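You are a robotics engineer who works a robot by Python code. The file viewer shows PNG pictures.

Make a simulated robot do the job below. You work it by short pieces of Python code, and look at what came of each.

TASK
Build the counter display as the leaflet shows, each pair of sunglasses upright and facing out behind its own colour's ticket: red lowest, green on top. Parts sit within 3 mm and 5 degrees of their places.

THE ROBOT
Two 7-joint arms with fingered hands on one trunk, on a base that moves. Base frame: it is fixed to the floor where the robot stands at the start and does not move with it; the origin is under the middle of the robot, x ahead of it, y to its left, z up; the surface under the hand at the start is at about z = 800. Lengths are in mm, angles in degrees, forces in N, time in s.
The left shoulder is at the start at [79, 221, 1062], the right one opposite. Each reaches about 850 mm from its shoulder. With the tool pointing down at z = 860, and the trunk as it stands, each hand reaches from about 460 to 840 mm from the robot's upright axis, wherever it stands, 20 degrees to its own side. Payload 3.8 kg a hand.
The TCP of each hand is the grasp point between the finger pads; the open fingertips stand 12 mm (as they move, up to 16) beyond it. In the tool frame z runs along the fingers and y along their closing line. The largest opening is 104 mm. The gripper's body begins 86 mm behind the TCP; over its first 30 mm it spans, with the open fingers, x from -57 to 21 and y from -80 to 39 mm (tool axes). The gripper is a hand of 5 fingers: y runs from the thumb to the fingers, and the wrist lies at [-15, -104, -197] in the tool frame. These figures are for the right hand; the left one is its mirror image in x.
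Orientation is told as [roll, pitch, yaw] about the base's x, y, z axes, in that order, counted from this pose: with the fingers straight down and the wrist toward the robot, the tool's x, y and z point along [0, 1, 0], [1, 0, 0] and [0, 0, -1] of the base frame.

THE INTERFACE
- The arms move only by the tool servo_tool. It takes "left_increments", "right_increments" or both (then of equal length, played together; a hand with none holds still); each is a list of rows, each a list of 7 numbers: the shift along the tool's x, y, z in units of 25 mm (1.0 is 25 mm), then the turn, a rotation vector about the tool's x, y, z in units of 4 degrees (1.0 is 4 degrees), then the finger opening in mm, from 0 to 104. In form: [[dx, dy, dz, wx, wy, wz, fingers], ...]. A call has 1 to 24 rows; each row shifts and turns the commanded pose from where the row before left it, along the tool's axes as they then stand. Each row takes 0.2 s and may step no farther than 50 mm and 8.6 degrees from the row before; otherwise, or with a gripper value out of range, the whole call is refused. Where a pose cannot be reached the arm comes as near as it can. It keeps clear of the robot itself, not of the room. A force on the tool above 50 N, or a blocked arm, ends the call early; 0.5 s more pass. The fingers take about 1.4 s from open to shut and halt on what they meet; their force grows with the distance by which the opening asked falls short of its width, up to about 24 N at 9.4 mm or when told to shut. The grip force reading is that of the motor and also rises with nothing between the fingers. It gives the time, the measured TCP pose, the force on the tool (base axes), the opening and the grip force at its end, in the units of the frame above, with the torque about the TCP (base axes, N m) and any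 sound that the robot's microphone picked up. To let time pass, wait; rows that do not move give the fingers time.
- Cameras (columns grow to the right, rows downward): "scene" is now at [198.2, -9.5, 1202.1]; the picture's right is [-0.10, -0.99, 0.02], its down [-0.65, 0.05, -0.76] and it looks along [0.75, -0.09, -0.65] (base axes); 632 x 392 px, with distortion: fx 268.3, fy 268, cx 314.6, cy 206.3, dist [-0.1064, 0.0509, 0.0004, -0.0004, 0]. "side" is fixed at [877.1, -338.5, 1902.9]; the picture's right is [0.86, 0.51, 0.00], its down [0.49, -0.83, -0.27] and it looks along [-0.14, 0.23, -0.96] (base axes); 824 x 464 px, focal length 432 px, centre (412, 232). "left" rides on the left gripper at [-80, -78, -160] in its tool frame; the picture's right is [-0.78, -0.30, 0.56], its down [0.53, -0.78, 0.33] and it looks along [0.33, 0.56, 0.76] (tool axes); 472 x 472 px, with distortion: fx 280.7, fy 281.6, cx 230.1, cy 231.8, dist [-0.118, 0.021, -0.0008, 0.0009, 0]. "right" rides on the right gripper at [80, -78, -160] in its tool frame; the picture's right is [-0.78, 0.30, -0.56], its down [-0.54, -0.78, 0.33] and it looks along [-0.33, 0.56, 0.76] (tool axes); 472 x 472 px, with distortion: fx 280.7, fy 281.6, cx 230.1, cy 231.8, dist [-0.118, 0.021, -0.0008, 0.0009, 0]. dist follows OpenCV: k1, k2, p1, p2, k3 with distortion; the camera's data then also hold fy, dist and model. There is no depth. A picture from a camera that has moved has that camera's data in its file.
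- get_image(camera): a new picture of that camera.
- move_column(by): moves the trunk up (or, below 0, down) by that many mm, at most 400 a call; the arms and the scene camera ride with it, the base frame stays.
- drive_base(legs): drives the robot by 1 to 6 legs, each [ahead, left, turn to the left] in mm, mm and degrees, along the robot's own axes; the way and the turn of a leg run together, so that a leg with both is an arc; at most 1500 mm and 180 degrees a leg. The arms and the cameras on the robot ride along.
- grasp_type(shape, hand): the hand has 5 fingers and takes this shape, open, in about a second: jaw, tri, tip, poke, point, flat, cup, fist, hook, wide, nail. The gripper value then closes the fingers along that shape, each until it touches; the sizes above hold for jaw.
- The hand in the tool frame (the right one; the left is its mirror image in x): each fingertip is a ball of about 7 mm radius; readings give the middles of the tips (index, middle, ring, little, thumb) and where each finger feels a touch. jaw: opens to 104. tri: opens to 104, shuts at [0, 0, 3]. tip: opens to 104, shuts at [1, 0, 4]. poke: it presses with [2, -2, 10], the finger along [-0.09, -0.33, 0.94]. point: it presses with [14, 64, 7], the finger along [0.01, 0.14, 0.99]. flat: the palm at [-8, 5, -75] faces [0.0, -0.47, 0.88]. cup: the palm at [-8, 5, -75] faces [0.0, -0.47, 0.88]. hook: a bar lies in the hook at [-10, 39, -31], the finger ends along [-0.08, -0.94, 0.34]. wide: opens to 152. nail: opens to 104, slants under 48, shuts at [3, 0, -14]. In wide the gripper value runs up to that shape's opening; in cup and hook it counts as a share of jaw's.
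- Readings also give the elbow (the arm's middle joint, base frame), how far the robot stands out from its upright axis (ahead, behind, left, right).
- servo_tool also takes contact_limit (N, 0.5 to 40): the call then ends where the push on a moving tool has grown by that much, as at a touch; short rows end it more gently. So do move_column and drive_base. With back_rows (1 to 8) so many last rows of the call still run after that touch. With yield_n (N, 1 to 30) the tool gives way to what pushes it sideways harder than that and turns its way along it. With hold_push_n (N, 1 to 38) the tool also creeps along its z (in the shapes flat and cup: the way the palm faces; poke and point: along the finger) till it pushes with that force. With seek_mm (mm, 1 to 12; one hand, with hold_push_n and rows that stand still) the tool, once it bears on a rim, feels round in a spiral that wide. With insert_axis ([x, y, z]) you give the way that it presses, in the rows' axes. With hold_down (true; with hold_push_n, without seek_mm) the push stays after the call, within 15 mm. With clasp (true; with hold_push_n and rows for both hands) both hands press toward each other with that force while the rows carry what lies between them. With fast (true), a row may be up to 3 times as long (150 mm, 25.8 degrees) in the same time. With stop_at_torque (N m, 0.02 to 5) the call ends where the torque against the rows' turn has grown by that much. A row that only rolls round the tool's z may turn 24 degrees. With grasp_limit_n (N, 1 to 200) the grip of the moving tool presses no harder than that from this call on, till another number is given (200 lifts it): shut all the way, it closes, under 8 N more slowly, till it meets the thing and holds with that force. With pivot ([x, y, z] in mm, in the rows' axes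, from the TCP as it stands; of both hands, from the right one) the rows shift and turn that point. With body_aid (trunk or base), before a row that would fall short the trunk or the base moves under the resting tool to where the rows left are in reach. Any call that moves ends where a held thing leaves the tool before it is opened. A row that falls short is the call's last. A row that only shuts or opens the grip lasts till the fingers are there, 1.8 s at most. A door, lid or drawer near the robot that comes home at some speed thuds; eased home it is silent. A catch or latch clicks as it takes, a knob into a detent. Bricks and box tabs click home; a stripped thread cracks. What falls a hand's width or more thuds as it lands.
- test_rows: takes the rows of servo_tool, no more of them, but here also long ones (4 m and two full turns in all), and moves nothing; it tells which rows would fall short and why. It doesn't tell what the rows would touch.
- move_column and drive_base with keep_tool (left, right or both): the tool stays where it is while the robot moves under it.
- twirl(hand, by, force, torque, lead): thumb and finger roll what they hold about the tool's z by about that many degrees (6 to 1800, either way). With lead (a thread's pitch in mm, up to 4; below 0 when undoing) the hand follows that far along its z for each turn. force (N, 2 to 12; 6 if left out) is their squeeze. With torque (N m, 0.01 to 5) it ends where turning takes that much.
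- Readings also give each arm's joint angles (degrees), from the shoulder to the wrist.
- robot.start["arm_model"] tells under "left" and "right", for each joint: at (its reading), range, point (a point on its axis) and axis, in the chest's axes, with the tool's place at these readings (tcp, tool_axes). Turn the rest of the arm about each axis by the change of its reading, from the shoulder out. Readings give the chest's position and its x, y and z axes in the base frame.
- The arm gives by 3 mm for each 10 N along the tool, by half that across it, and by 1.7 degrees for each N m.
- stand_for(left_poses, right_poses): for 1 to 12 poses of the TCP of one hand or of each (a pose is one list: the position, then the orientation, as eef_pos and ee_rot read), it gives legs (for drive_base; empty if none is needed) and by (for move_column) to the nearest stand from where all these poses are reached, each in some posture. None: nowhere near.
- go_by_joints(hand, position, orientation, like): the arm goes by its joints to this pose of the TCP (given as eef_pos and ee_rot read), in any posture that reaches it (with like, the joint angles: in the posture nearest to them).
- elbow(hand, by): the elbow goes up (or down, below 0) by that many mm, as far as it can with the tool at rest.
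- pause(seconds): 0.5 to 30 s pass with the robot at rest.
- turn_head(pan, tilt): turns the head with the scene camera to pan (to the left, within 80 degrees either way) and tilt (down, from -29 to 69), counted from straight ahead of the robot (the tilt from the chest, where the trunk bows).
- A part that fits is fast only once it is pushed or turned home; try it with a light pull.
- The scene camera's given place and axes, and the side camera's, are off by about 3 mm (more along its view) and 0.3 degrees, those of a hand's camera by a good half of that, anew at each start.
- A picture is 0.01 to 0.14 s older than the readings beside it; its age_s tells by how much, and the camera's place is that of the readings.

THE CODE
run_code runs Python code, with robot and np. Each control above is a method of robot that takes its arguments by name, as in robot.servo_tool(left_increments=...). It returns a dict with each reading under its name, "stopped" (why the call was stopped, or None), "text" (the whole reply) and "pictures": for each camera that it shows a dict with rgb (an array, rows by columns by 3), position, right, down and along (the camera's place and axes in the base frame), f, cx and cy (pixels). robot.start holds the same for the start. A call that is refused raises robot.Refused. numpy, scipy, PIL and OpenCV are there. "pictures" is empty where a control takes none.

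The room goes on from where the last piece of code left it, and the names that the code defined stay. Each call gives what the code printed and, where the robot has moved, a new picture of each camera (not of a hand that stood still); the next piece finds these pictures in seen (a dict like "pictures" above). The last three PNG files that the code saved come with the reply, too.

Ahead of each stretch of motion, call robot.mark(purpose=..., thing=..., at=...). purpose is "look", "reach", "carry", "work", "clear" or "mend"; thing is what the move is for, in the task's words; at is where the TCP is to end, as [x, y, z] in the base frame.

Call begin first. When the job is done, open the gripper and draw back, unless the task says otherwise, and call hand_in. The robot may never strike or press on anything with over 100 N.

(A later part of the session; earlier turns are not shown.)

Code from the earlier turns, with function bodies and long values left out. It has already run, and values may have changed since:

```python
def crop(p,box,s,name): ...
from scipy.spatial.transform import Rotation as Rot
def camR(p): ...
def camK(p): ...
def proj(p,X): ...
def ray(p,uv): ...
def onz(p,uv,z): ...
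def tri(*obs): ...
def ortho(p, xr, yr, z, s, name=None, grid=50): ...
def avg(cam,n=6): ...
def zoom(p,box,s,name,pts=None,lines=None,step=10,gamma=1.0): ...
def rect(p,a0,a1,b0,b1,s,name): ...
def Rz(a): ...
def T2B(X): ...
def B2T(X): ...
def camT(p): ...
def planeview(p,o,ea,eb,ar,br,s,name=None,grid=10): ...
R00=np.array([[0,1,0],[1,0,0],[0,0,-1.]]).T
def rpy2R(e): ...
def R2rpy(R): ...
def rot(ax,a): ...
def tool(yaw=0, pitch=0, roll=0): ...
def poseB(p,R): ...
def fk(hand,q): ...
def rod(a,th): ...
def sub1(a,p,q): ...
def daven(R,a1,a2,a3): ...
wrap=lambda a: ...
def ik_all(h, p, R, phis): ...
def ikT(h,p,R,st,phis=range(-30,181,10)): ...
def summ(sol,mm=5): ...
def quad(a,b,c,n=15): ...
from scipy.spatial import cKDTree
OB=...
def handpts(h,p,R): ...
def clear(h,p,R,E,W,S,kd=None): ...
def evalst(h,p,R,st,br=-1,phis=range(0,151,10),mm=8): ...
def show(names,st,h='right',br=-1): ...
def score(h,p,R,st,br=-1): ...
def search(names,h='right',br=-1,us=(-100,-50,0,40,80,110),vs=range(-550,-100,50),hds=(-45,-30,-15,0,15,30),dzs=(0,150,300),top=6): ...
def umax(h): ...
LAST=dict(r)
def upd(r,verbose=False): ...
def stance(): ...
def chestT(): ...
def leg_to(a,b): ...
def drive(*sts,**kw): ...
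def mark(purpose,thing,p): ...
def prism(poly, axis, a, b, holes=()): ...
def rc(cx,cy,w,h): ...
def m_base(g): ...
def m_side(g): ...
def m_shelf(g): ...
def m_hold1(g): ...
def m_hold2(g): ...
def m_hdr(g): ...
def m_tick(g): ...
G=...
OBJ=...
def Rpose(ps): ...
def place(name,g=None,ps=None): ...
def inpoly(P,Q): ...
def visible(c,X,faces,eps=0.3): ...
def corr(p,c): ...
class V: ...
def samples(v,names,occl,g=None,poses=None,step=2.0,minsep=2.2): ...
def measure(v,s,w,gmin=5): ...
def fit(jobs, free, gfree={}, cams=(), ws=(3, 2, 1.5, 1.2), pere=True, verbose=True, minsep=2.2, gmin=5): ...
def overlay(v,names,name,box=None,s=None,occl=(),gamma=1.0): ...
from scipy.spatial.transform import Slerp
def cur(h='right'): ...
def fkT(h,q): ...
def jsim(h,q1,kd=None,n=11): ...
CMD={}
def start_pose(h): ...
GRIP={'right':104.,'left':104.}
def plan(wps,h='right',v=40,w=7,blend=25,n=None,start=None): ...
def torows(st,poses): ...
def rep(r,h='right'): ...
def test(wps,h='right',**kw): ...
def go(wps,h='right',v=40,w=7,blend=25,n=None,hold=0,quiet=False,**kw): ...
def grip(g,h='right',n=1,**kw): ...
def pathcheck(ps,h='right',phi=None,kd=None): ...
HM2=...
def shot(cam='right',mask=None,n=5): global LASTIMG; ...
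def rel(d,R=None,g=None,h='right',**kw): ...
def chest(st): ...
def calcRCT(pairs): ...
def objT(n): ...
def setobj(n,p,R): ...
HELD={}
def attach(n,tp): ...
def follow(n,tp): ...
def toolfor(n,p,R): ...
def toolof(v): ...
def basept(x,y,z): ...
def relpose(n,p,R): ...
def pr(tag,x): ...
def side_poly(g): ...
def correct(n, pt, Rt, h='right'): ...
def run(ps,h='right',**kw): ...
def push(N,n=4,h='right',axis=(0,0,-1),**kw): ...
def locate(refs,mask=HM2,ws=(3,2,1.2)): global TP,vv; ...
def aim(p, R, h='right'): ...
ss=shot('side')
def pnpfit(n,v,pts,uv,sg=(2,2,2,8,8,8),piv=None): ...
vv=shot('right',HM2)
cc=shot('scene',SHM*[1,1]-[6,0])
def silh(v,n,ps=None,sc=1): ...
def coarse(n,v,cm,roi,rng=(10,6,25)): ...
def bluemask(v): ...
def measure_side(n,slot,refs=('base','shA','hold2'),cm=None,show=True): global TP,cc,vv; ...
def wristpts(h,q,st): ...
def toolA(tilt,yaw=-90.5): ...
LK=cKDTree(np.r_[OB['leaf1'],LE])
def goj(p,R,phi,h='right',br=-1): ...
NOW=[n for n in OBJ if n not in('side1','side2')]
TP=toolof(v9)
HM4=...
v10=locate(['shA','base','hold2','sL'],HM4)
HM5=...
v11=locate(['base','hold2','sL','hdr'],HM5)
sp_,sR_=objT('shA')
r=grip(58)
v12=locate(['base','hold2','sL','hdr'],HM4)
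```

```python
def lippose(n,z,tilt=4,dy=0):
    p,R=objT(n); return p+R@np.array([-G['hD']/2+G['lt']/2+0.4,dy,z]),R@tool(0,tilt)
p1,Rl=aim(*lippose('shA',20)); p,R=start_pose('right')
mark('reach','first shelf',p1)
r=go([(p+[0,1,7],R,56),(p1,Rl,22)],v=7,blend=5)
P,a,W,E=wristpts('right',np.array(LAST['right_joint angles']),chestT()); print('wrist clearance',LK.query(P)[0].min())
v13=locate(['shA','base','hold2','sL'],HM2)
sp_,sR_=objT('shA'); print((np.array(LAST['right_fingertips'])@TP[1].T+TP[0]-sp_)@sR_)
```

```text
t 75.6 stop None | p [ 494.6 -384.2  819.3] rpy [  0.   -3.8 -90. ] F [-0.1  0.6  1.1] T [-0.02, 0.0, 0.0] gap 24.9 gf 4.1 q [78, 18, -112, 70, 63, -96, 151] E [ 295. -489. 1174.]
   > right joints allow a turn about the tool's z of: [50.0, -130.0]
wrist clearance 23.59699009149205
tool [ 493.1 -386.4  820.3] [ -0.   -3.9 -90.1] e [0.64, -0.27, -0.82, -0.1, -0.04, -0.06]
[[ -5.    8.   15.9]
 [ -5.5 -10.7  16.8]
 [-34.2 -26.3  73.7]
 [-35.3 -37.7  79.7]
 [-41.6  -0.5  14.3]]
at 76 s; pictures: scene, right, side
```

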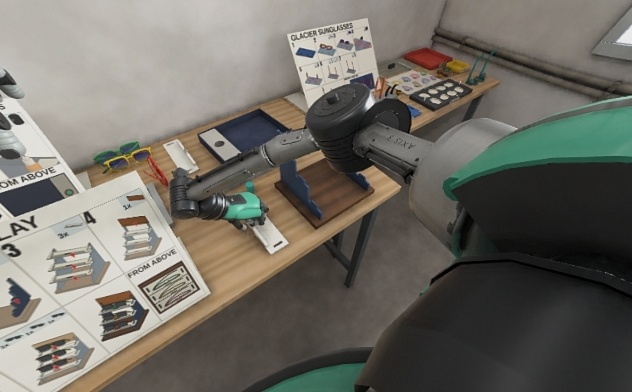

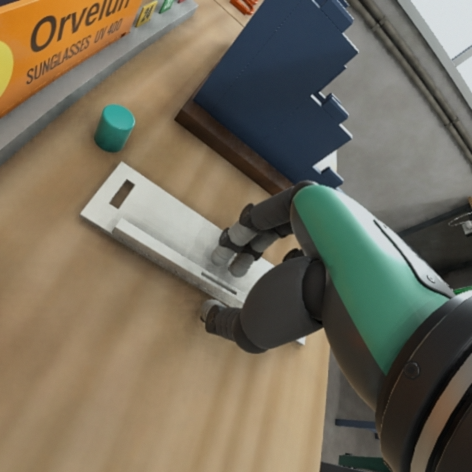

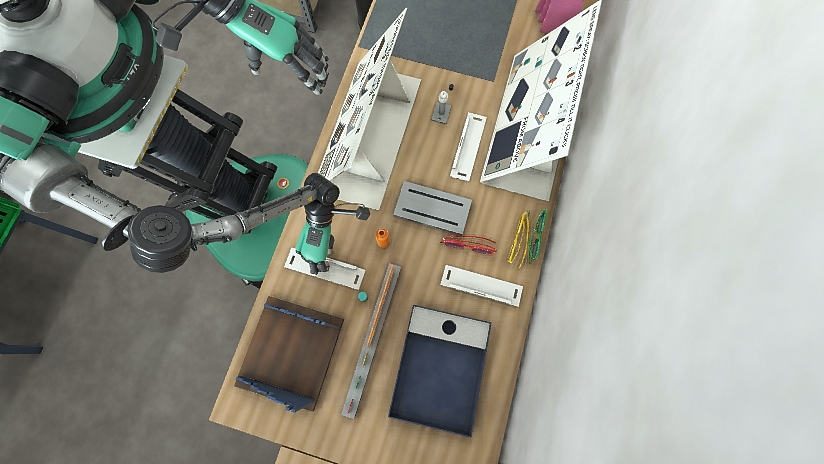

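```python
r=rel((0.8,0,-8),g=16,v=2,contact_limit=2,grasp_limit_n=200)
r=grip(4)
HM6=np.array([(197,305),(203,285),(215,268),(203,262),(212,240),(238,205),(300,178),(345,185),(472,285),(472,472),(372,472),(370,390),(318,345),(255,352),(208,332)],float)
v14=locate(['base','hold2','sL','hdr'],HM6)
fit([(v14,['shA'],NOW)],{'shA':[3,3,1,2,2,3]},ws=(5,3,2,1.2),pere=False)
sp_,sR_=objT('shA'); print((np.array(LAST['right_fingertips'])@TP[1].T+TP[0]-sp_)@sR_)
overlay(v14,['shA'],'a.png',occl=NOW)
```

```text
t 77.1 stop stopped in row 5 (right hand): the force on the tool changed by as much as was asked; the commanded pose now lies on the row's line, as far along as the tool got | p [ 495.8 -386.   815.3] rpy [  0.   -3.8 -90. ] F [0.3 0.3 0.7] T [-0.01, 0.01, 0.02] gap 15.2 gf 8.9 q [77, 18, -112, 69, 63, -95, 150] E [ 293. -486. 1170.]
   > right_touch: [[9.3, 6.3, 4.9], [-8.1, 6.6, 1.8], -, -, [1.3, -2.7, 1.5]]
   > right joints allow a turn about the tool's z of: [50.0, -130.0]
t 78.0 stop None | p [ 495.2 -385.   815.5] rpy [  0.   -3.8 -90. ] F [-0.5  0.2  0.2] T [-0.01, 0.01, -0.01] gap 9.0 gf 17.4 q [77, 18, -112, 69, 63, -96, 150] E [ 293. -486. 1170.]
   > right_mean force: [0.28, -0.31, 0.27]
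   > right_touch: [[7.6, 6.3, 3.3], [-8.5, 4.7, 1.9], -, -, [1.0, -2.3, 1.0]]
   > right joints allow a turn about the tool's z of: [50.0, -130.0]
   tips [[8.1, 11.9, 2.6], [-9.4, 10.0, 3.7], [-24.7, -6.4, -62.7], [-35.6, -6.4, -68.5], [1.2, -6.3, 1.2]]
tool [ 493.9 -386.9  815.3] [ -0.1  -4.  -90.1] e [1.13, -0.44, 0.65, -0.02, -0.09, -0.05]
right:330/0.08 
  shA [492.89, -410.65, -0.02, -0.01, 0.22, -92.49] sd [0.08, 0.41, 0.58, 0.36, 0.22, 0.22]
[[-12.1   8.6  11.6]
 [-13.2  -9.   10.4]
 [-33.8 -25.1  75.4]
 [-33.7 -36.   81.2]
 [-30.    0.9  11.7]]
at 78 s; pictures: scene, right, side, a.png
```

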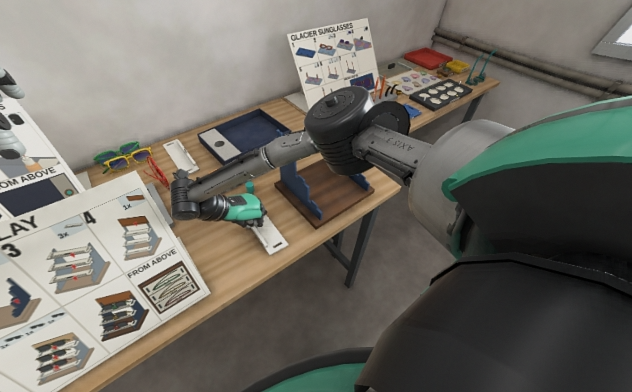

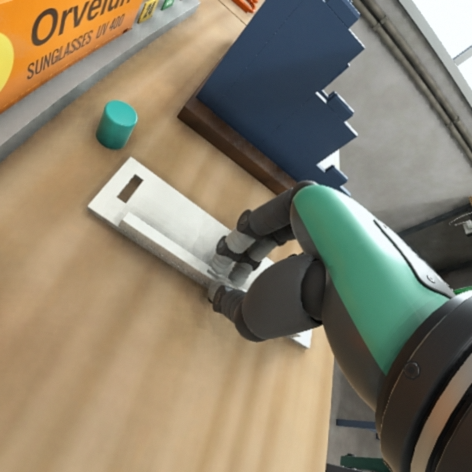

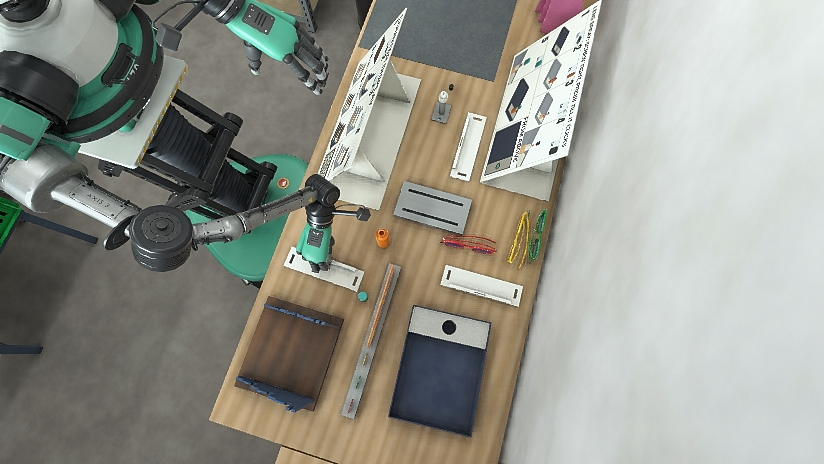

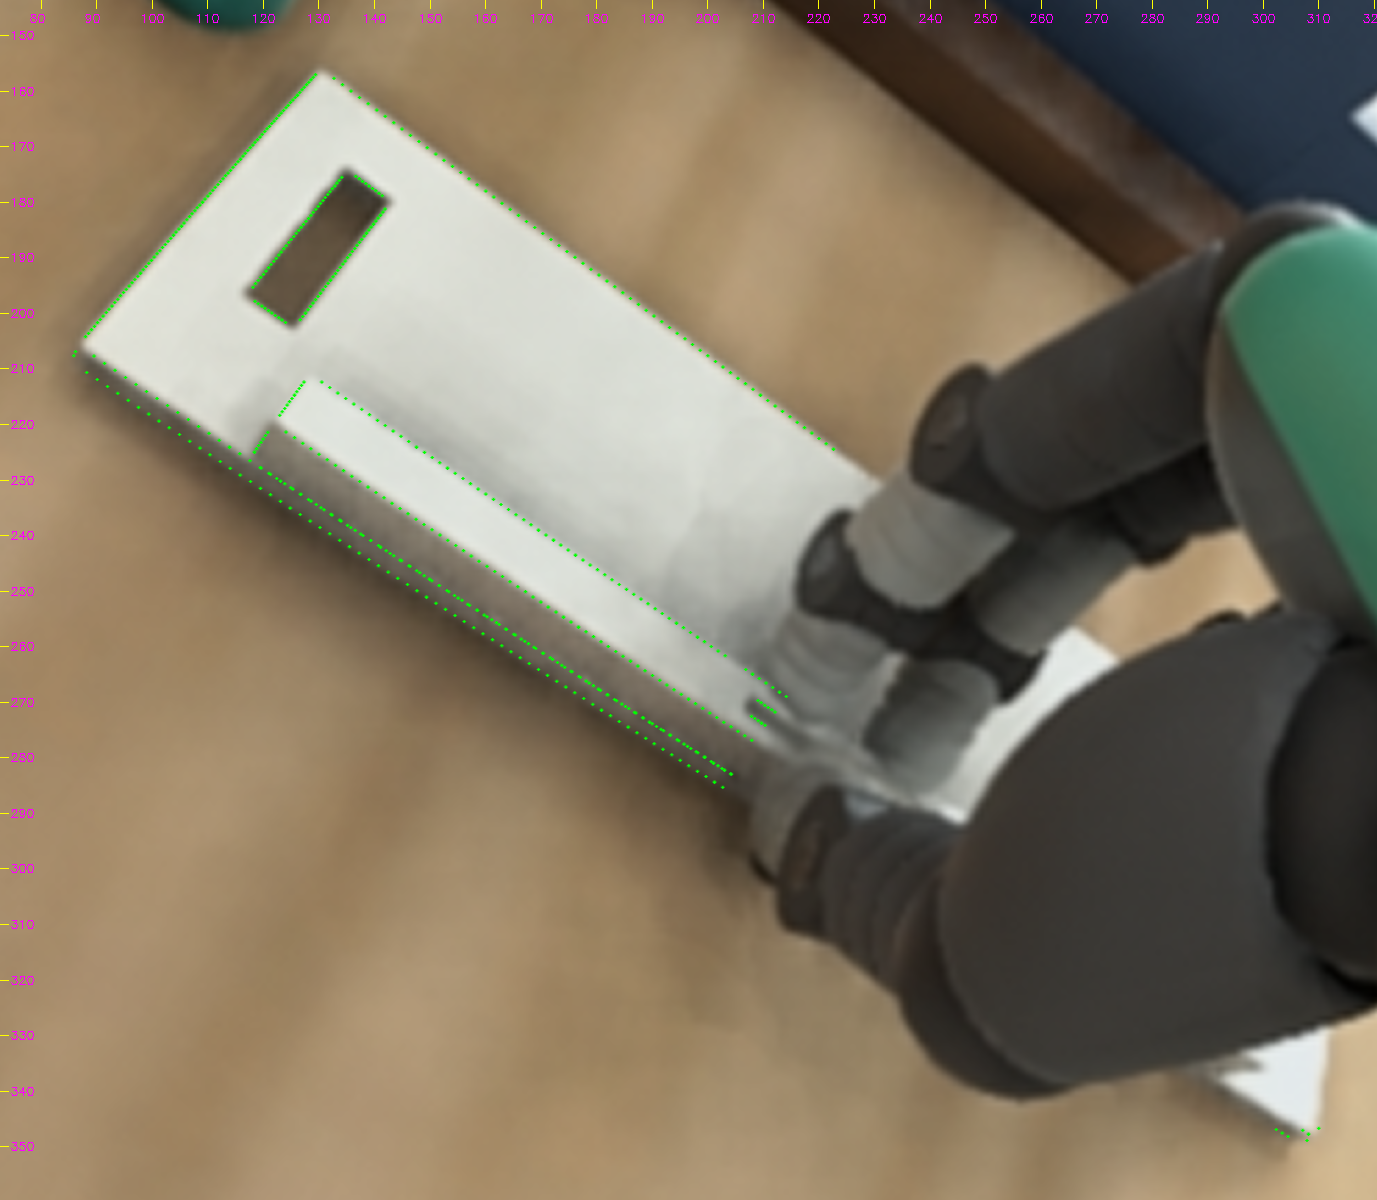

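```python
attach('shA',TP); H0=HELD['shA']
mark('carry','first shelf',(400,-630,860))
r=rel((-3,-3,25),v=8)
def whitemask(v):
    a=v.p['rgb'].astype(float); return (a.min(-1)>150)&(a[...,2]>a[...,0]*0.9)
def inhand(n):
    return (HELD[n][0]).round(1).tolist(),Rot.from_matrix(HELD[n][1]@R00).as_rotvec(degrees=True).round(2).tolist()
def measure_shelf(n,refs,occl,show=True,rng=(6,6,15),extra=()):
    global TP,vv
    vv=shot('right',HM6); TP=toolof(vv); follow(n,TP); coarse(n,vv,whitemask(vv),(0,100,235,350),rng); attach(n,TP)
    if refs: fit([(vv,list(refs),occl)],{},ws=(3,2,1.2),verbose=False); TP=toolof(vv); follow(n,TP)
    fit([(vv,[n],occl)],{n:[2,2,1,2,2,2]},ws=(5,3,2),pere=False,minsep=1.5,verbose=False)
    fit([(vv,[n],occl)]+[(x,[n],occl) for x in extra],{n:[1,1,1,2,2,2]},ws=(2,1.2,1.2),pere=False,minsep=1.5); attach(n,TP); print('in hand',inhand(n),'e',vv.e.round(2).tolist())
    if show: overlay(vv,[n]+[x for x in refs if x in('sL','sR')],'a.png',occl=occl,box=(40,110,340,380),gamma=0.8)
print(inhand('shA'))
measure_shelf('shA',['base','hold2','sL','hdr'],NOW)
```

```text
t 79.4 stop None | p [ 492.1 -388.4  839.8] rpy [  0.   -3.7 -90. ] F [ 0.6 -0.  -0.9] T [0.07, -0.03, 0.03] gap 9.4 gf 13.9 q [80, 20, -110, 74, 64, -98, 151] E [ 295. -499. 1185.]
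   > right_touch: [[8.1, 6.3, 2.7], [-8.5, 5.2, 2.5], -, -, [1.2, -1.5, 2.1]]
   > right joints allow a turn about the tool's z of: [40.0, -130.0]
([-0.9, 22.7, 15.0], [4.2, -0.03, 2.33])
coarse [5.2, 0.2, -4.6] 1874
right:351/0.16 
  shA [489.84, -410.27, 24.77, 0.77, 5.81, -94.33] sd [0.09, 0.37, 0.53, 0.35, 0.21, 0.24]
in hand ([-1.3, 20.1, 15.0], [9.5, 0.84, 4.24]) e [0.62, 0.48, -0.49, 0.07, -0.04, -0.01]
at 79 s; pictures: scene, right, side, a.png
```

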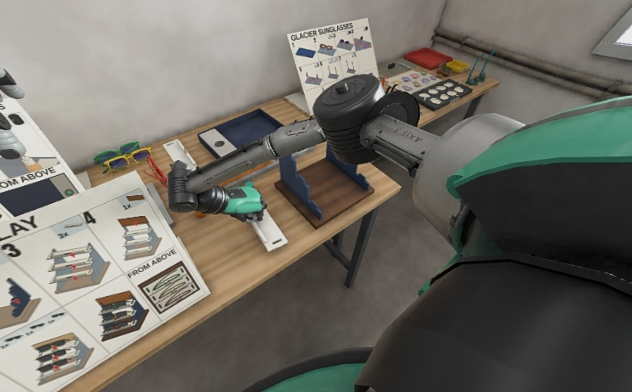

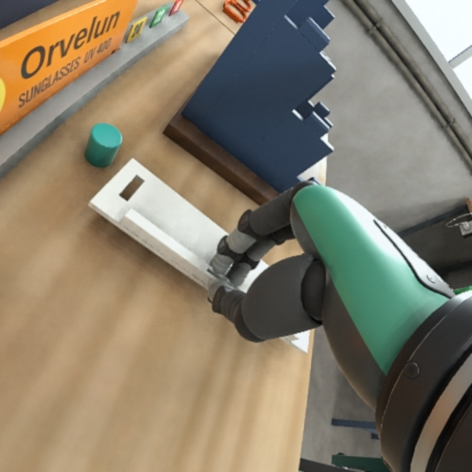

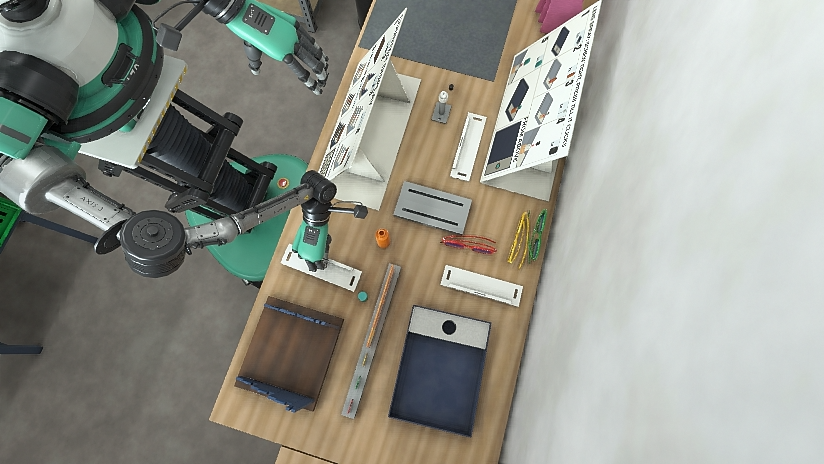

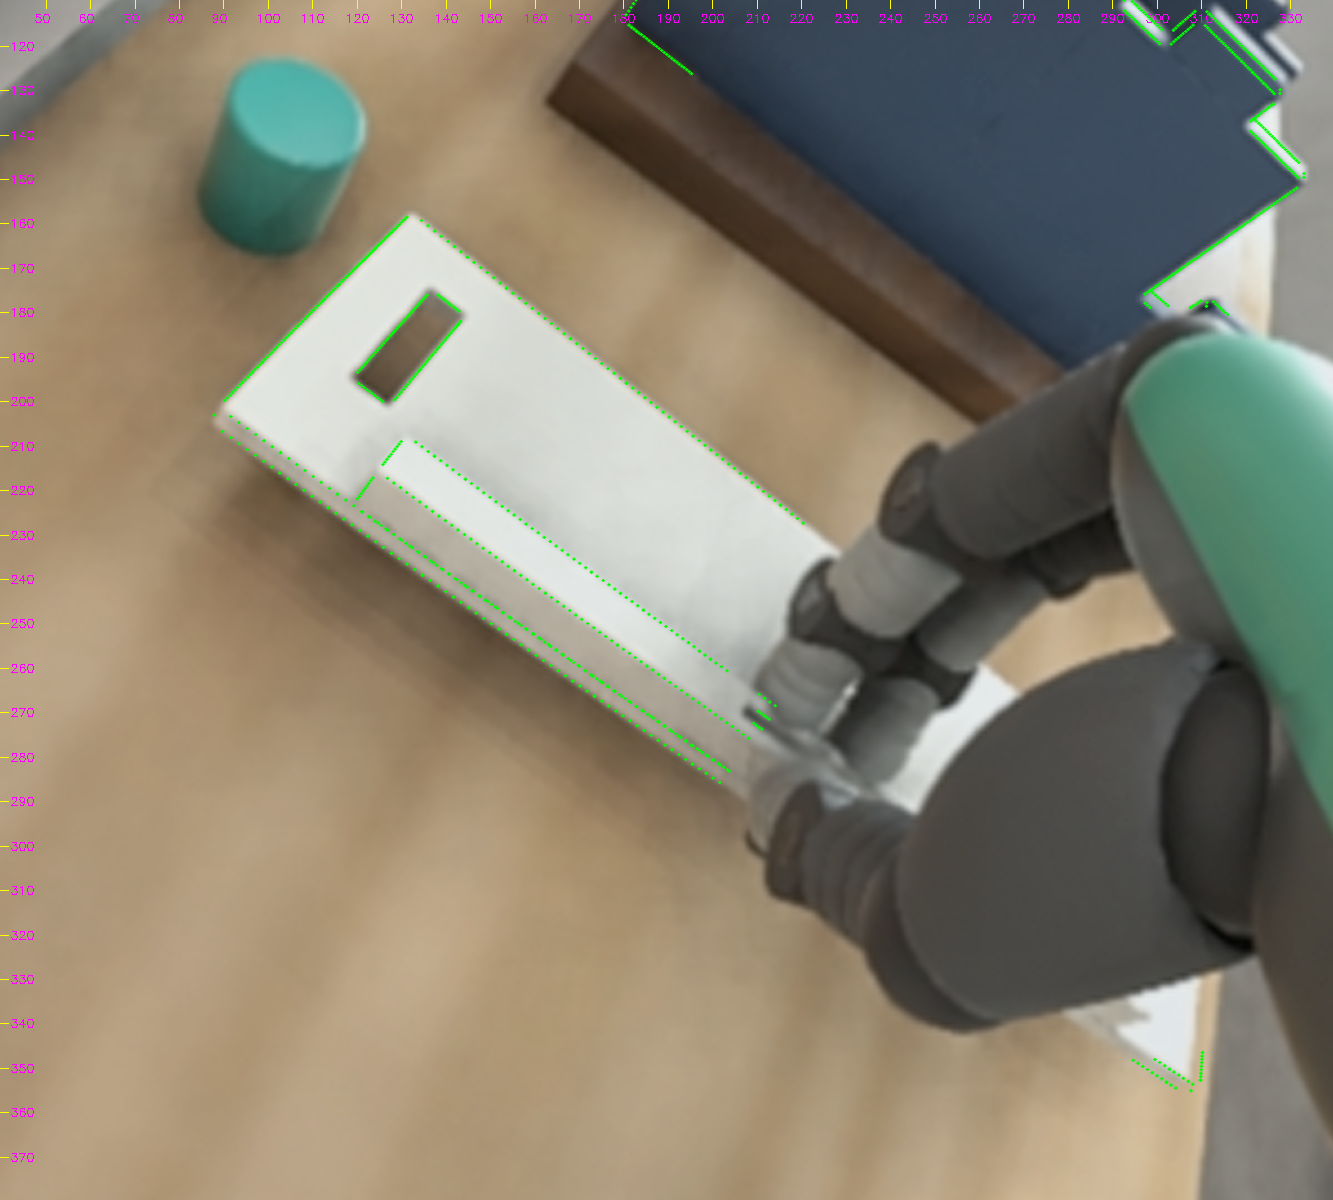

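```python
def steppose(i,dx=0,dy=0,dz=0):
    pL,RL=objT('sL'); pR,RR=objT('sR'); t=np.array([-G['sL']/2+i*G['sd']+G['tc'],0,G['s0']+i*G['sh']])
    a=pL+RL@t; b=pR+RR@t; y=(a-b); y[2]=0; y/=np.linalg.norm(y); R=np.c_[np.cross(y,[0,0,1.]),y,[0,0,1.]]
    return (a+b)/2+R@np.array([-G['hsx']+dx,dy,dz]),R
OBJ['sR'][1]=[488.6,-717.3,14.75,0,0,0.34]; OBJ['sL'][1]=[487.6,-541.4,14.75,0,0,0.34]
pt,Rt=toolfor('shA',*steppose(0,-14,0,G['th']+12)); print(pt,R2rpy(Rt))
p,R=start_pose('right'); sl=Slerp([0,1],Rot.from_matrix([R,Rt])); Ri=lambda t:sl(t).as_matrix()
wp=[((470,-398,872),Ri(0.1)),((405,-440,895),Ri(0.6)),((376,-520,895),Ri(0.97)),((378,-615,890),Rt),(pt,Rt)]
ps=test(wp,v=30,w=6.5,blend=30)
def boxpts(n,step=6):
    s,F=place(n); return np.concatenate([np.linspace(a,b,max(2,int(np.linalg.norm(b-a)/step))) for a,b in s])
def carrycheck(n,ps,others):
    kd=cKDTree(np.concatenate([boxpts(o,3) for o in others]+[OB['leaf1'],OB['leaf2'],OB['bottle'],quad((600,-450,800),(624,-450,800),(600,-450,830),4)])); keep=list(OBJ[n][1]); out=[]
    for p,R,g in ps: follow(n,(p,R)); out.append(int(kd.query(boxpts(n))[0].min()))
    OBJ[n][1]=keep; print('held clearance',out)
carrycheck('shA',ps,['sL','sR','base','hdr'])
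r=go(wp,v=30,w=6.5,blend=30)
```

```text
[ 385.4 -630.   879.3] [-1.2 -9.5  4.7]
20 rows: every row is in reach
held clearance [16, 32, 45, 54, 48, 39, 32, 30, 29, 26, 25, 25, 24, 23, 24, 23, 22, 21, 15, 12]
t 83.9 stop None | p [ 385.3 -630.8  878.8] rpy [-1.1 -9.8  4.5] F [ 0.2 -0.5 -1.8] T [0.01, 0.07, -0.04] gap 8.7 gf 11.6 q [81, 101, -116, 116, 23, -16, 60] E [  -9. -718. 1249.]
   > right_touch: [[9.5, 6.4, 2.7], [-9.3, 4.4, 2.8], -, -, [-0.2, -1.9, 2.0]]
   > right joints allow a turn about the tool's z of: [130.0, 0.0]
at 84 s; pictures: scene, right, side
```

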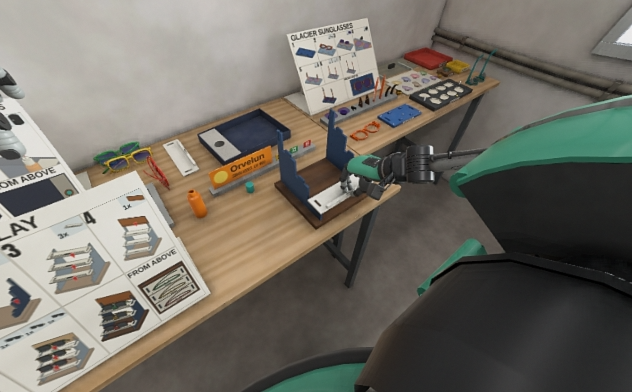

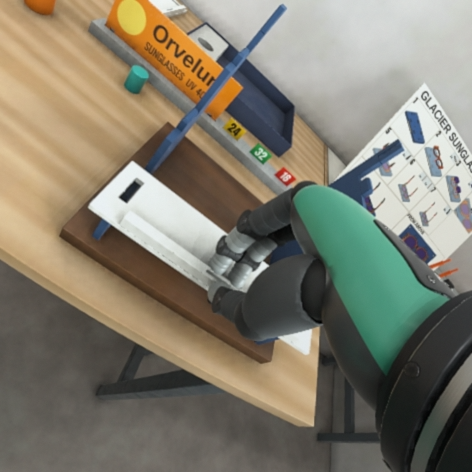

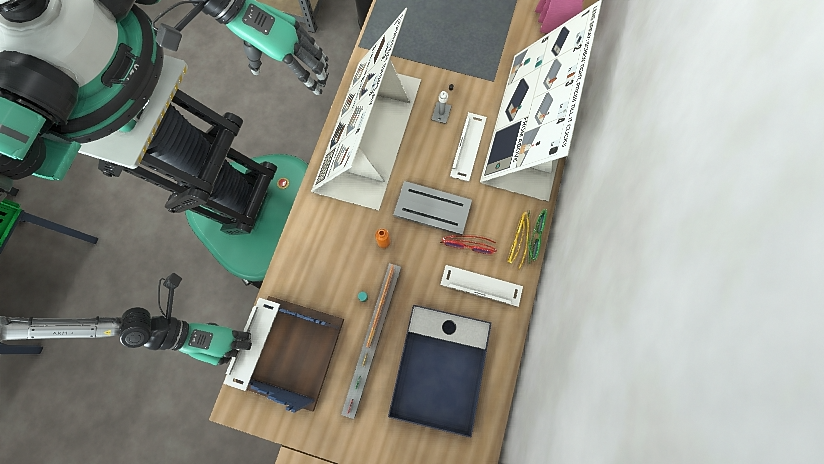

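```python
def toolmask(v,pad=0):
    # the hand and forearm as seen from another camera
    p,R=cur(); P=[(0,0,3,13),(-9,10,0,12),(9,12,0,12),(0,-10,0,12),(0,22,-25,20),(-20,28,-35,22),(-40,22,-35,20),(0,-30,-35,18),(-15,15,-65,42),(-15,-15,-95,42),(-15,-45,-120,42),(-15,-70,-152,36),(-15,-104,-197,44),(80,-78,-170,28),(45,-78,-165,14)]
    X=[p+R@np.array(a[:3]) for a in P]; rr=[a[3] for a in P]
    E=B2T(LAST['right_elbow']); X+=list(np.linspace(X[12],E,10)); rr+=[35]*8+[70]*2
    c=v.c(); t=np.linspace(0,2*np.pi,16,endpoint=False)
    for x,r_ in zip(X,rr):
        d=(x-c['position'])@camR(c)[2]
        if d>30: v.masks.append(proj(c,x)+(c['f']*r_/d*1.1+pad)*np.c_[np.cos(t),np.sin(t)])
    return v
def shelfrep(n,i):
    b,B=steppose(i); x=relpose(n,b,B); pr('rel',x); q,S=objT(n)
    print('slots L,R (underside, vs tab top):',[(B.T@(q+S@np.array([G['hsx'],s*88,0])-b)-[G['hsx'],s*88,G['th']]).round(2).tolist() for s in(1,-1)])
def look_shelf(n,i,show=True,fitsides=False):
    global ss,cc
    occ=[x for x in NOW]
    measure_shelf(n,['base','hold2','sL','sR','hdr'],occ,show=False); shelfrep(n,i)
    ss=toolmask(shot('side')); cc=toolmask(shot('scene'))
    fit([(cc,['base','shB','hold2','hdr','sL','sR'],occ)],{},ws=(2,1.2),verbose=False)
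    if fitsides: fit([(vv,['sL','sR'],occ),(ss,['sL','sR'],occ),(cc,['sL','sR'],occ)],{'sL':[.5,.3,0,.5,0,.2],'sR':[.5,.3,0,.5,0,.2]},ws=(1.5,1.2),pere=False,minsep=1.5)
    fit([(vv,[n],occ),(ss,[n],occ),(cc,[n],occ)],{n:[1,1,1,2,2,2]},ws=(2,1.5,1.2),pere=False,minsep=1.5); attach(n,TP); shelfrep(n,i)
    if show:
        overlay(vv,[n,'sL','sR'],'a.png',occl=occ,box=(60,120,330,370),gamma=0.8); overlay(ss,[n,'sL','sR','base'],'b.png',occl=occ)
look_shelf('shA',0,fitsides=True)
```

```text
coarse [-2.0, 1.1, -1.0] 711
right:348/0.08 
  shA [407.42, -631.36, 65.32, -1.2, -1.13, -0.26] sd [0.42, 0.1, 0.52, 0.33, 0.22, 0.23]
in hand ([-1.8, 20.3, 16.2], [8.69, -0.58, 4.53]) e [0.56, 0.22, -0.1, -0.01, 0.05, -0.01]
rel [-14.33, -1.53, 20.37] [-1.2, -1.13, -0.59]
slots L,R (underside, vs tab top): [[-13.39, -1.59, 9.5], [-15.26, -1.54, 13.19]]
right:347/0.12 side:94/0.25 scene:81/0.22 
  sL [487.64, -541.27, 14.75, 0.01, 0, 0.22] sd [0.28, 0.12, 0.07, 0.06]
  sR [488.66, -717.31, 14.75, 0.06, 0, 0.31] sd [0.33, 0.26, 0.15, 0.16]
right:356/0.15 side:86/0.17 scene:40/0.26 
  shA [408.66, -631.1, 63.92, -1.43, -1.68, -0.44] sd [0.17, 0.08, 0.2, 0.18, 0.18, 0.13]
rel [-13.13, -1.41, 18.97] [-1.43, -1.68, -0.78]
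slots L,R (underside, vs tab top): [[-11.87, -1.49, 7.78], [-14.38, -1.42, 12.19]]
at 84 s; pictures: a.png, b.png
```

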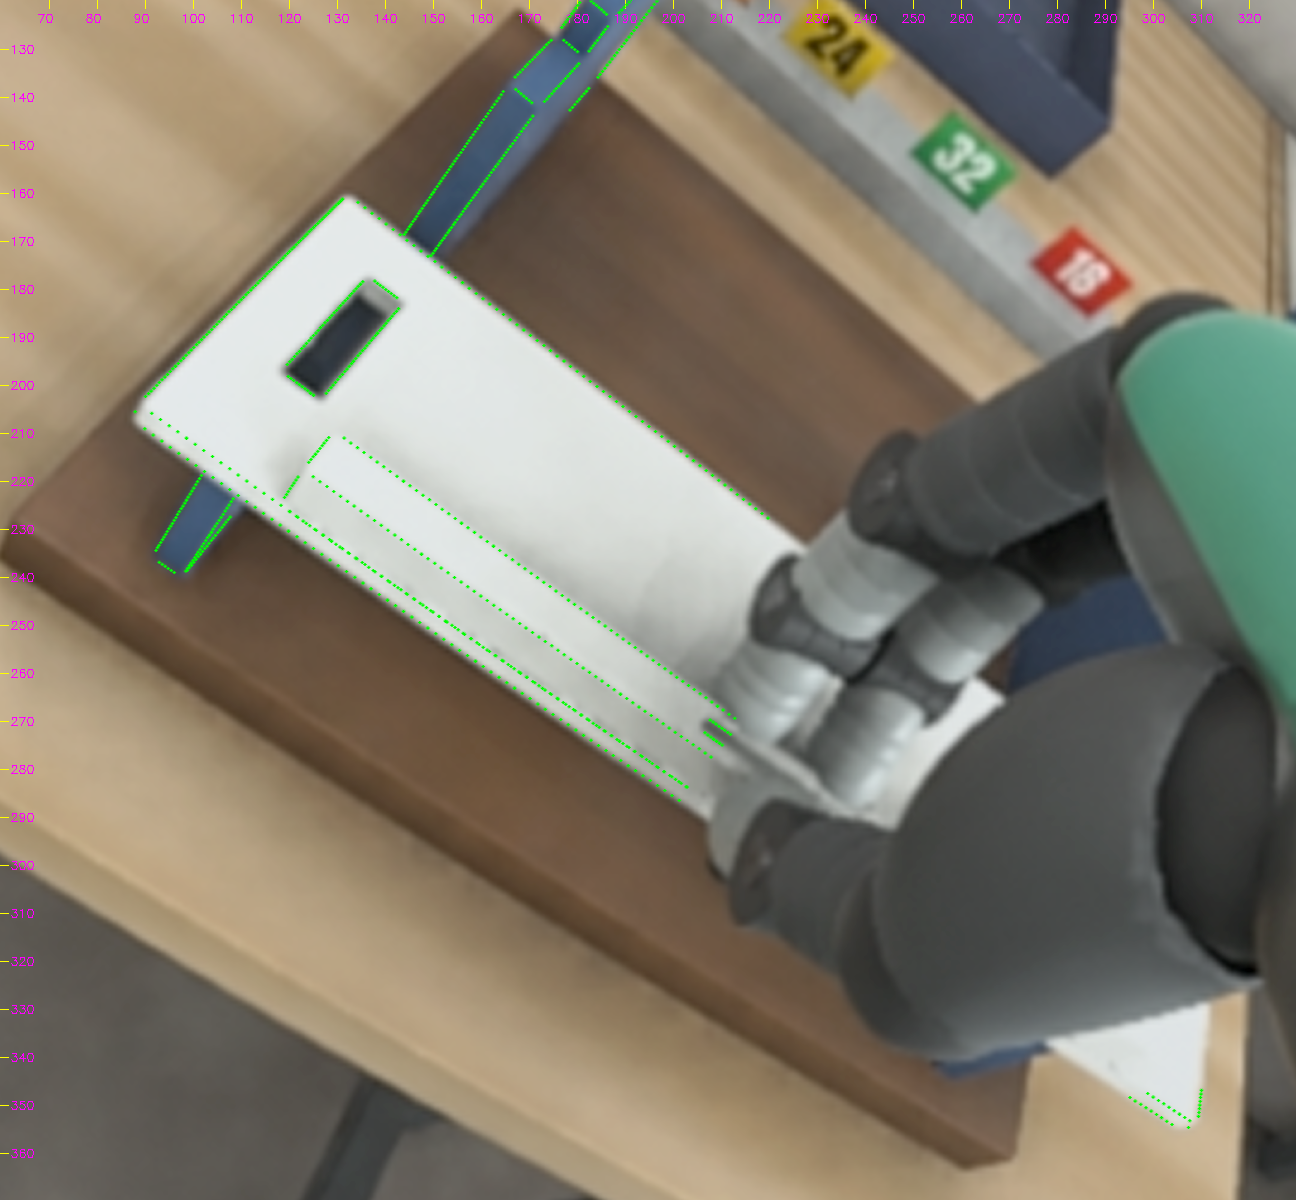

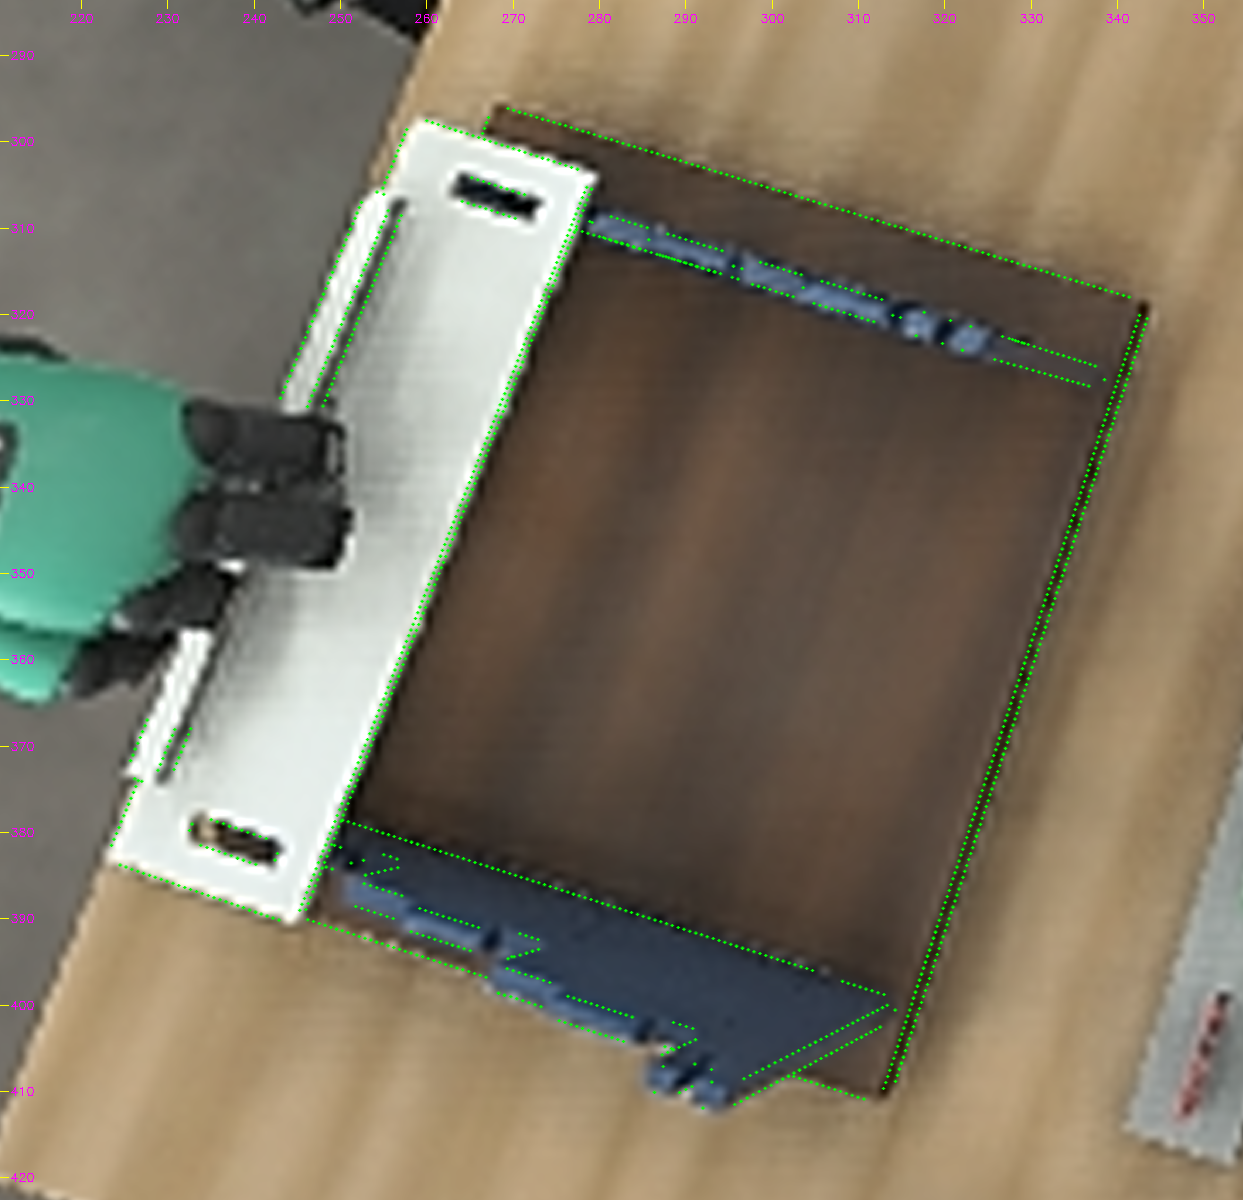

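```python
pt,Rt=correct('shA',*steppose(0,0,0,G['th']+2.5)); print(pt-start_pose('right')[0],R2rpy(Rt))
test([(pt,Rt)],v=4,w=1)
r=go([(pt,Rt)],v=4,w=1,contact_limit=4)
look_shelf('shA',0)
```

```text
[13.5  0.8 -6.7] [ 0.4 -7.9  5.2]
6 rows: every row is in reach
t 85.4 stop None | p [ 398.8 -630.8  871.7] rpy [ 0.3 -7.9  5.1] F [ 0.4  0.  -1.5] T [0.03, 0.05, 0.01] gap 8.8 gf 12.6 q [77, 97, -112, 112, 33, -14, 52] E [  10. -717. 1249.]
   > right_touch: [[9.5, 6.0, 2.9], [-8.7, 4.4, 1.6], -, -, [-0.1, -1.9, 2.2]]
   > right joints allow a turn about the tool's z of: [140.0, 0.0]
coarse [-0.5, 1.5, 0.2] 729
right:354/0.11 
  shA [421.34, -630.24, 55.53, -0.29, 1.12, 1.08] sd [0.33, 0.1, 0.42, 0.3, 0.22, 0.21]
in hand ([-2.0, 20.5, 17.0], [9.19, -0.81, 4.11]) e [0.16, -0.28, -1.09, -0.09, 0.01, -0.06]
rel [-0.45, -0.62, 10.58] [-0.29, 1.12, 0.75]
slots L,R (underside, vs tab top): [[-1.61, -0.58, 0.98], [0.71, -0.56, 1.86]]
right:359/0.15 side:48/0.18 scene:36/0.27 
  shA [421.76, -630.11, 55.06, -0.53, 0.86, 0.91] sd [0.22, 0.09, 0.27, 0.21, 0.19, 0.15]
rel [-0.03, -0.49, 10.11] [-0.53, 0.86, 0.58]
slots L,R (underside, vs tab top): [[-0.94, -0.46, 0.16], [0.88, -0.45, 1.78]]
at 85 s; pictures: scene, right, side, a.png, b.png
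```

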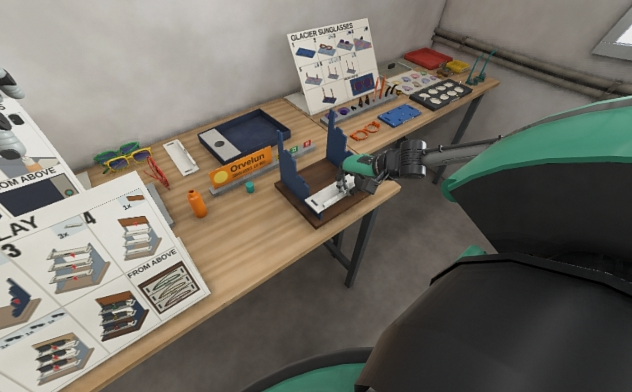

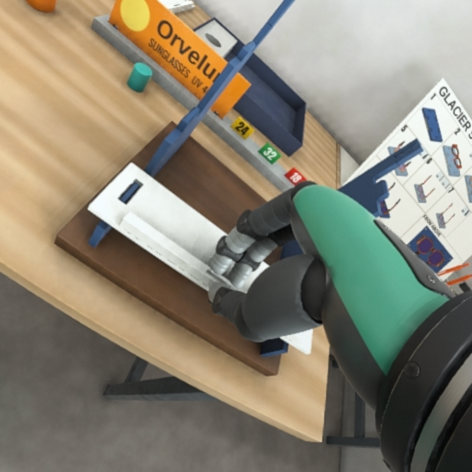

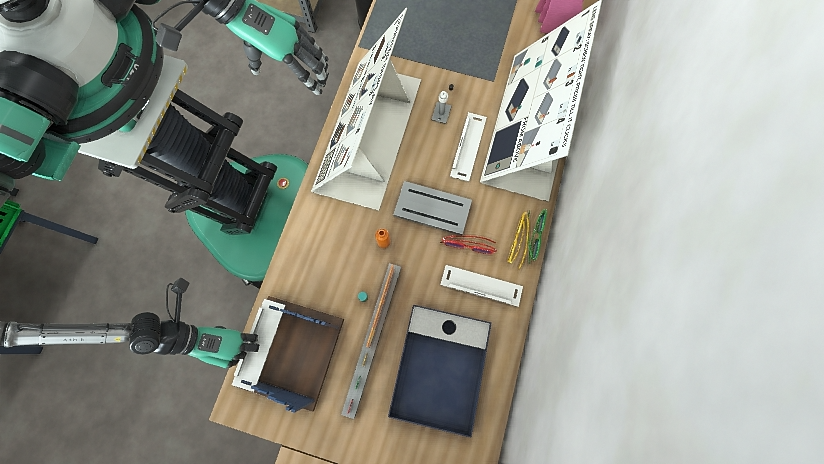

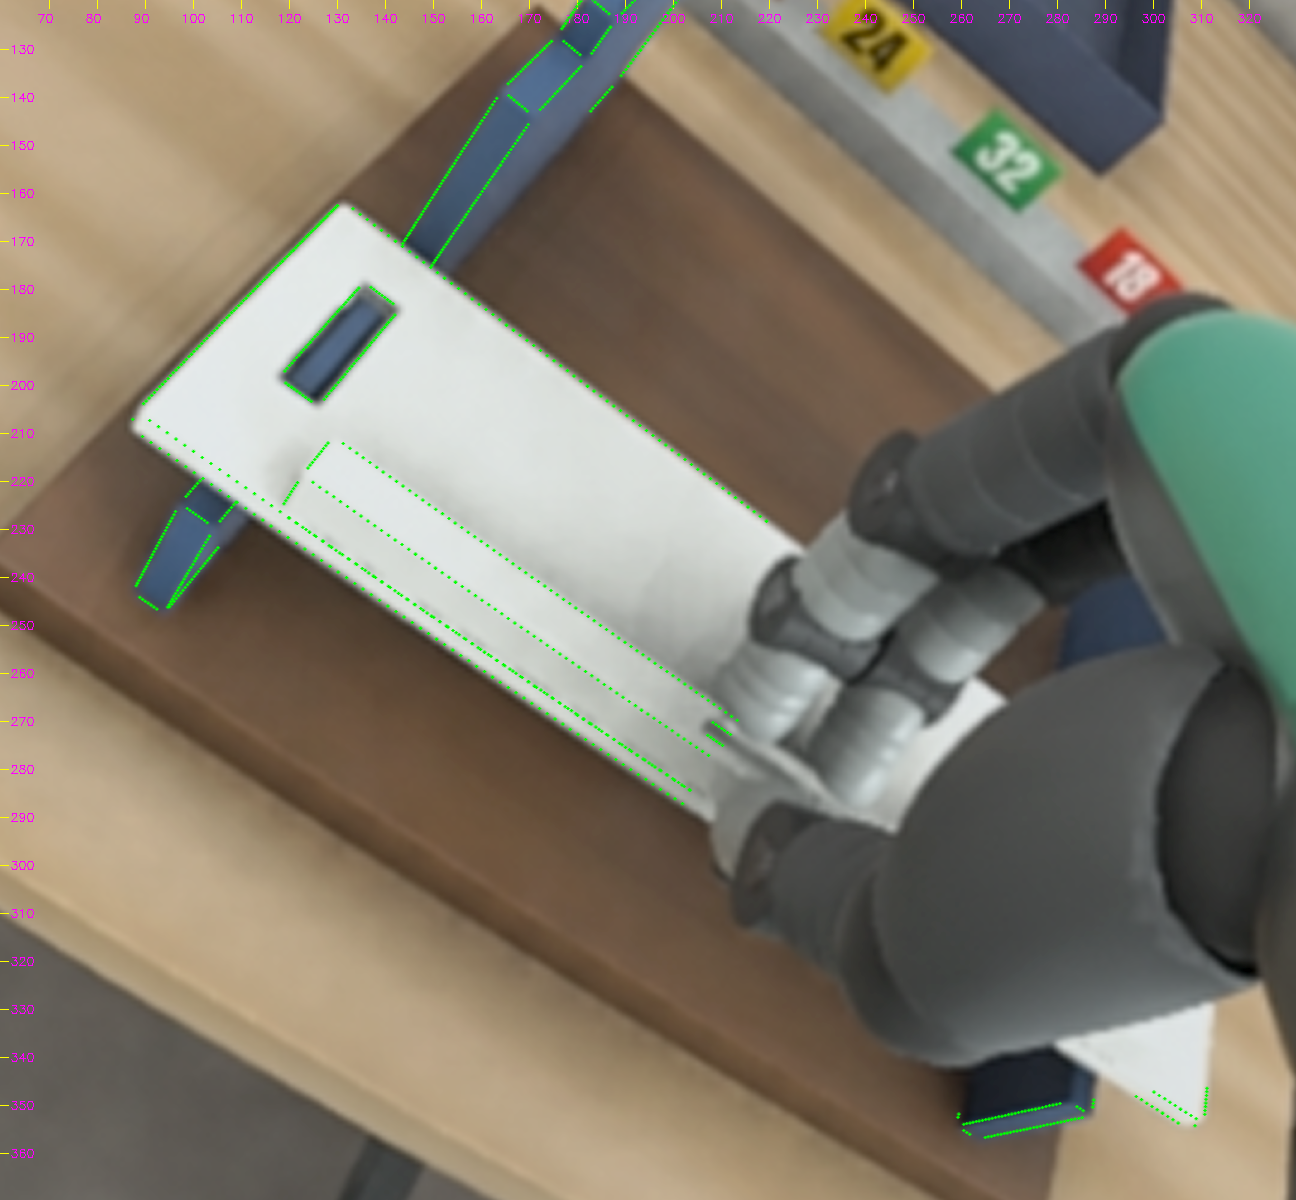

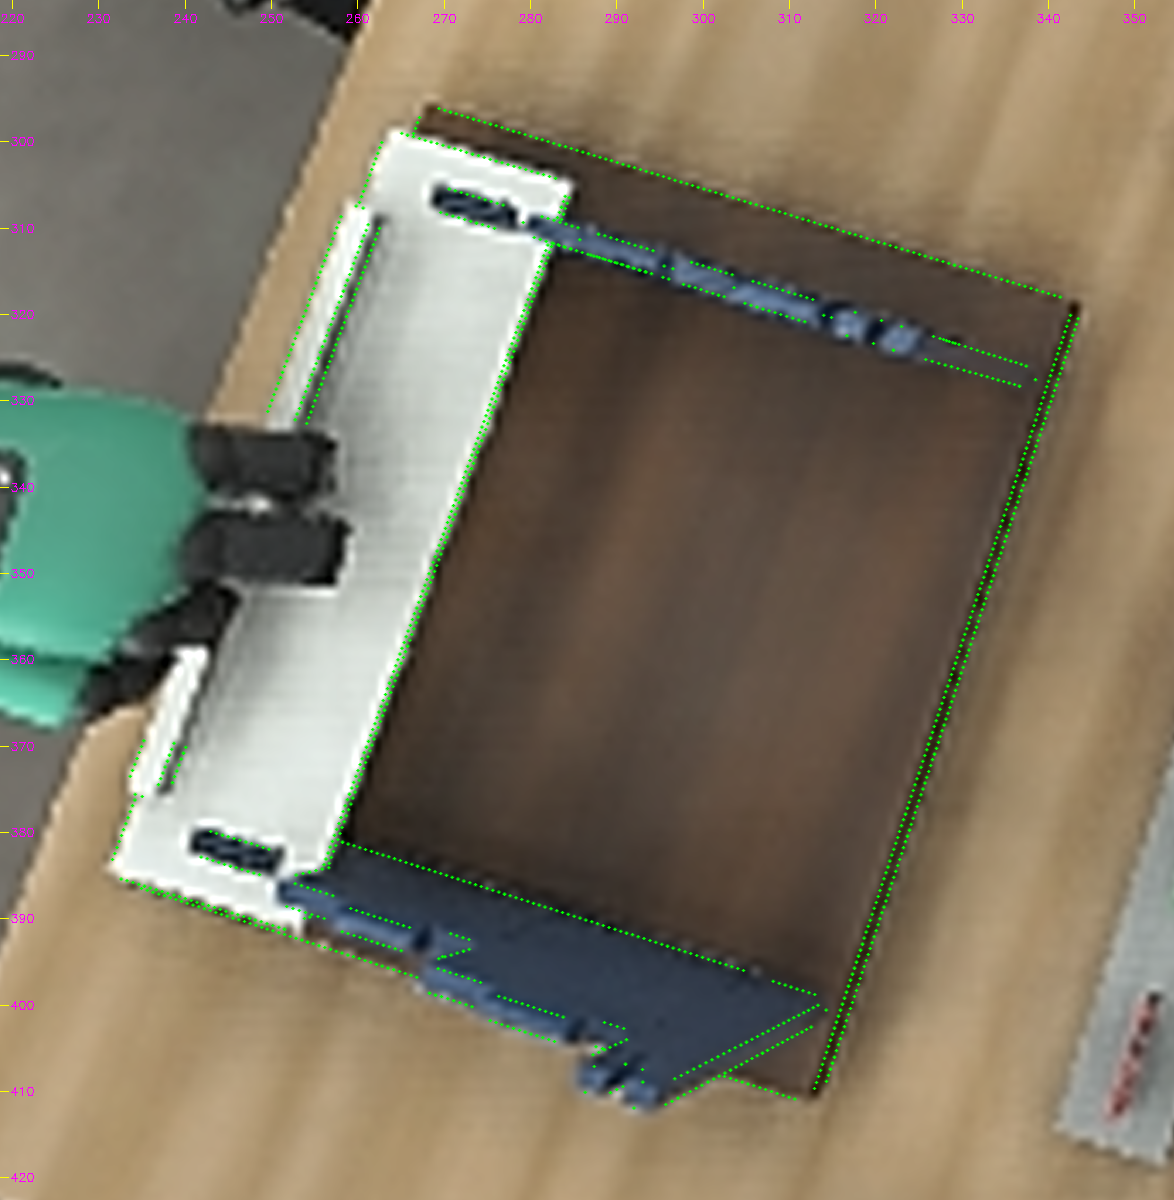

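```python
def lower(n,i,zs,dx=0,dy=0,lim=2.5):
    ps=[(*correct(n,*steppose(i,dx,dy,z)),GRIP['right']) for z in zs]
    return run(ps,contact_limit=lim)
mark('work','first shelf onto its tabs',(399,-630,861))
r=lower('shA',0,[10,9.5,8.5,7,5,3,1,-0.5,-1.5])
look_shelf('shA',0)
```

```text
t 87.8 stop stopped in row 9 (right hand): the force on the tool changed by as much as was asked; the commanded pose now lies on the row's line, as far along as the tool got | p [ 399.  -629.   862.4] rpy [ 1.  -8.7  4.5] F [ 0.6 -0.1  0. ] T [0.01, 0.01, 0.0] gap 8.8 gf 12.3 q [79, 96, -116, 111, 24, -13, 62] E [  16. -718. 1244.]
   > right_touch: [[9.1, 6.2, 3.2], [-8.8, 4.7, 1.7], -, -, [-0.4, -1.8, 2.0]]
   > right joints allow a turn about the tool's z of: [140.0, 0.0]
coarse [-0.3, 0.0, -0.1] 752
right:325/0.10 
  shA [420.92, -629.37, 47.14, 0.31, 0.14, 0.54] sd [0.4, 0.13, 0.51, 0.32, 0.22, 0.22]
in hand ([-2.1, 20.5, 16.4], [8.84, -1.07, 4.1]) e [1.05, -0.36, -0.47, -0.14, 0.02, -0.06]
rel [-0.87, 0.25, 2.19] [0.31, 0.14, 0.21]
slots L,R (underside, vs tab top): [[-1.19, 0.27, -6.44], [-0.55, 0.27, -7.38]]
right:325/0.14 side:48/0.31 scene:35/0.29 
  shA [421.59, -629.19, 46.34, 0.26, -0.15, 0.5] sd [0.25, 0.1, 0.31, 0.23, 0.19, 0.16]
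rel [-0.19, 0.43, 1.39] [0.26, -0.15, 0.16]
slots L,R (underside, vs tab top): [[-0.44, 0.44, -7.29], [0.06, 0.45, -8.09]]
at 88 s; pictures: scene, right, side, a.png, b.png
```

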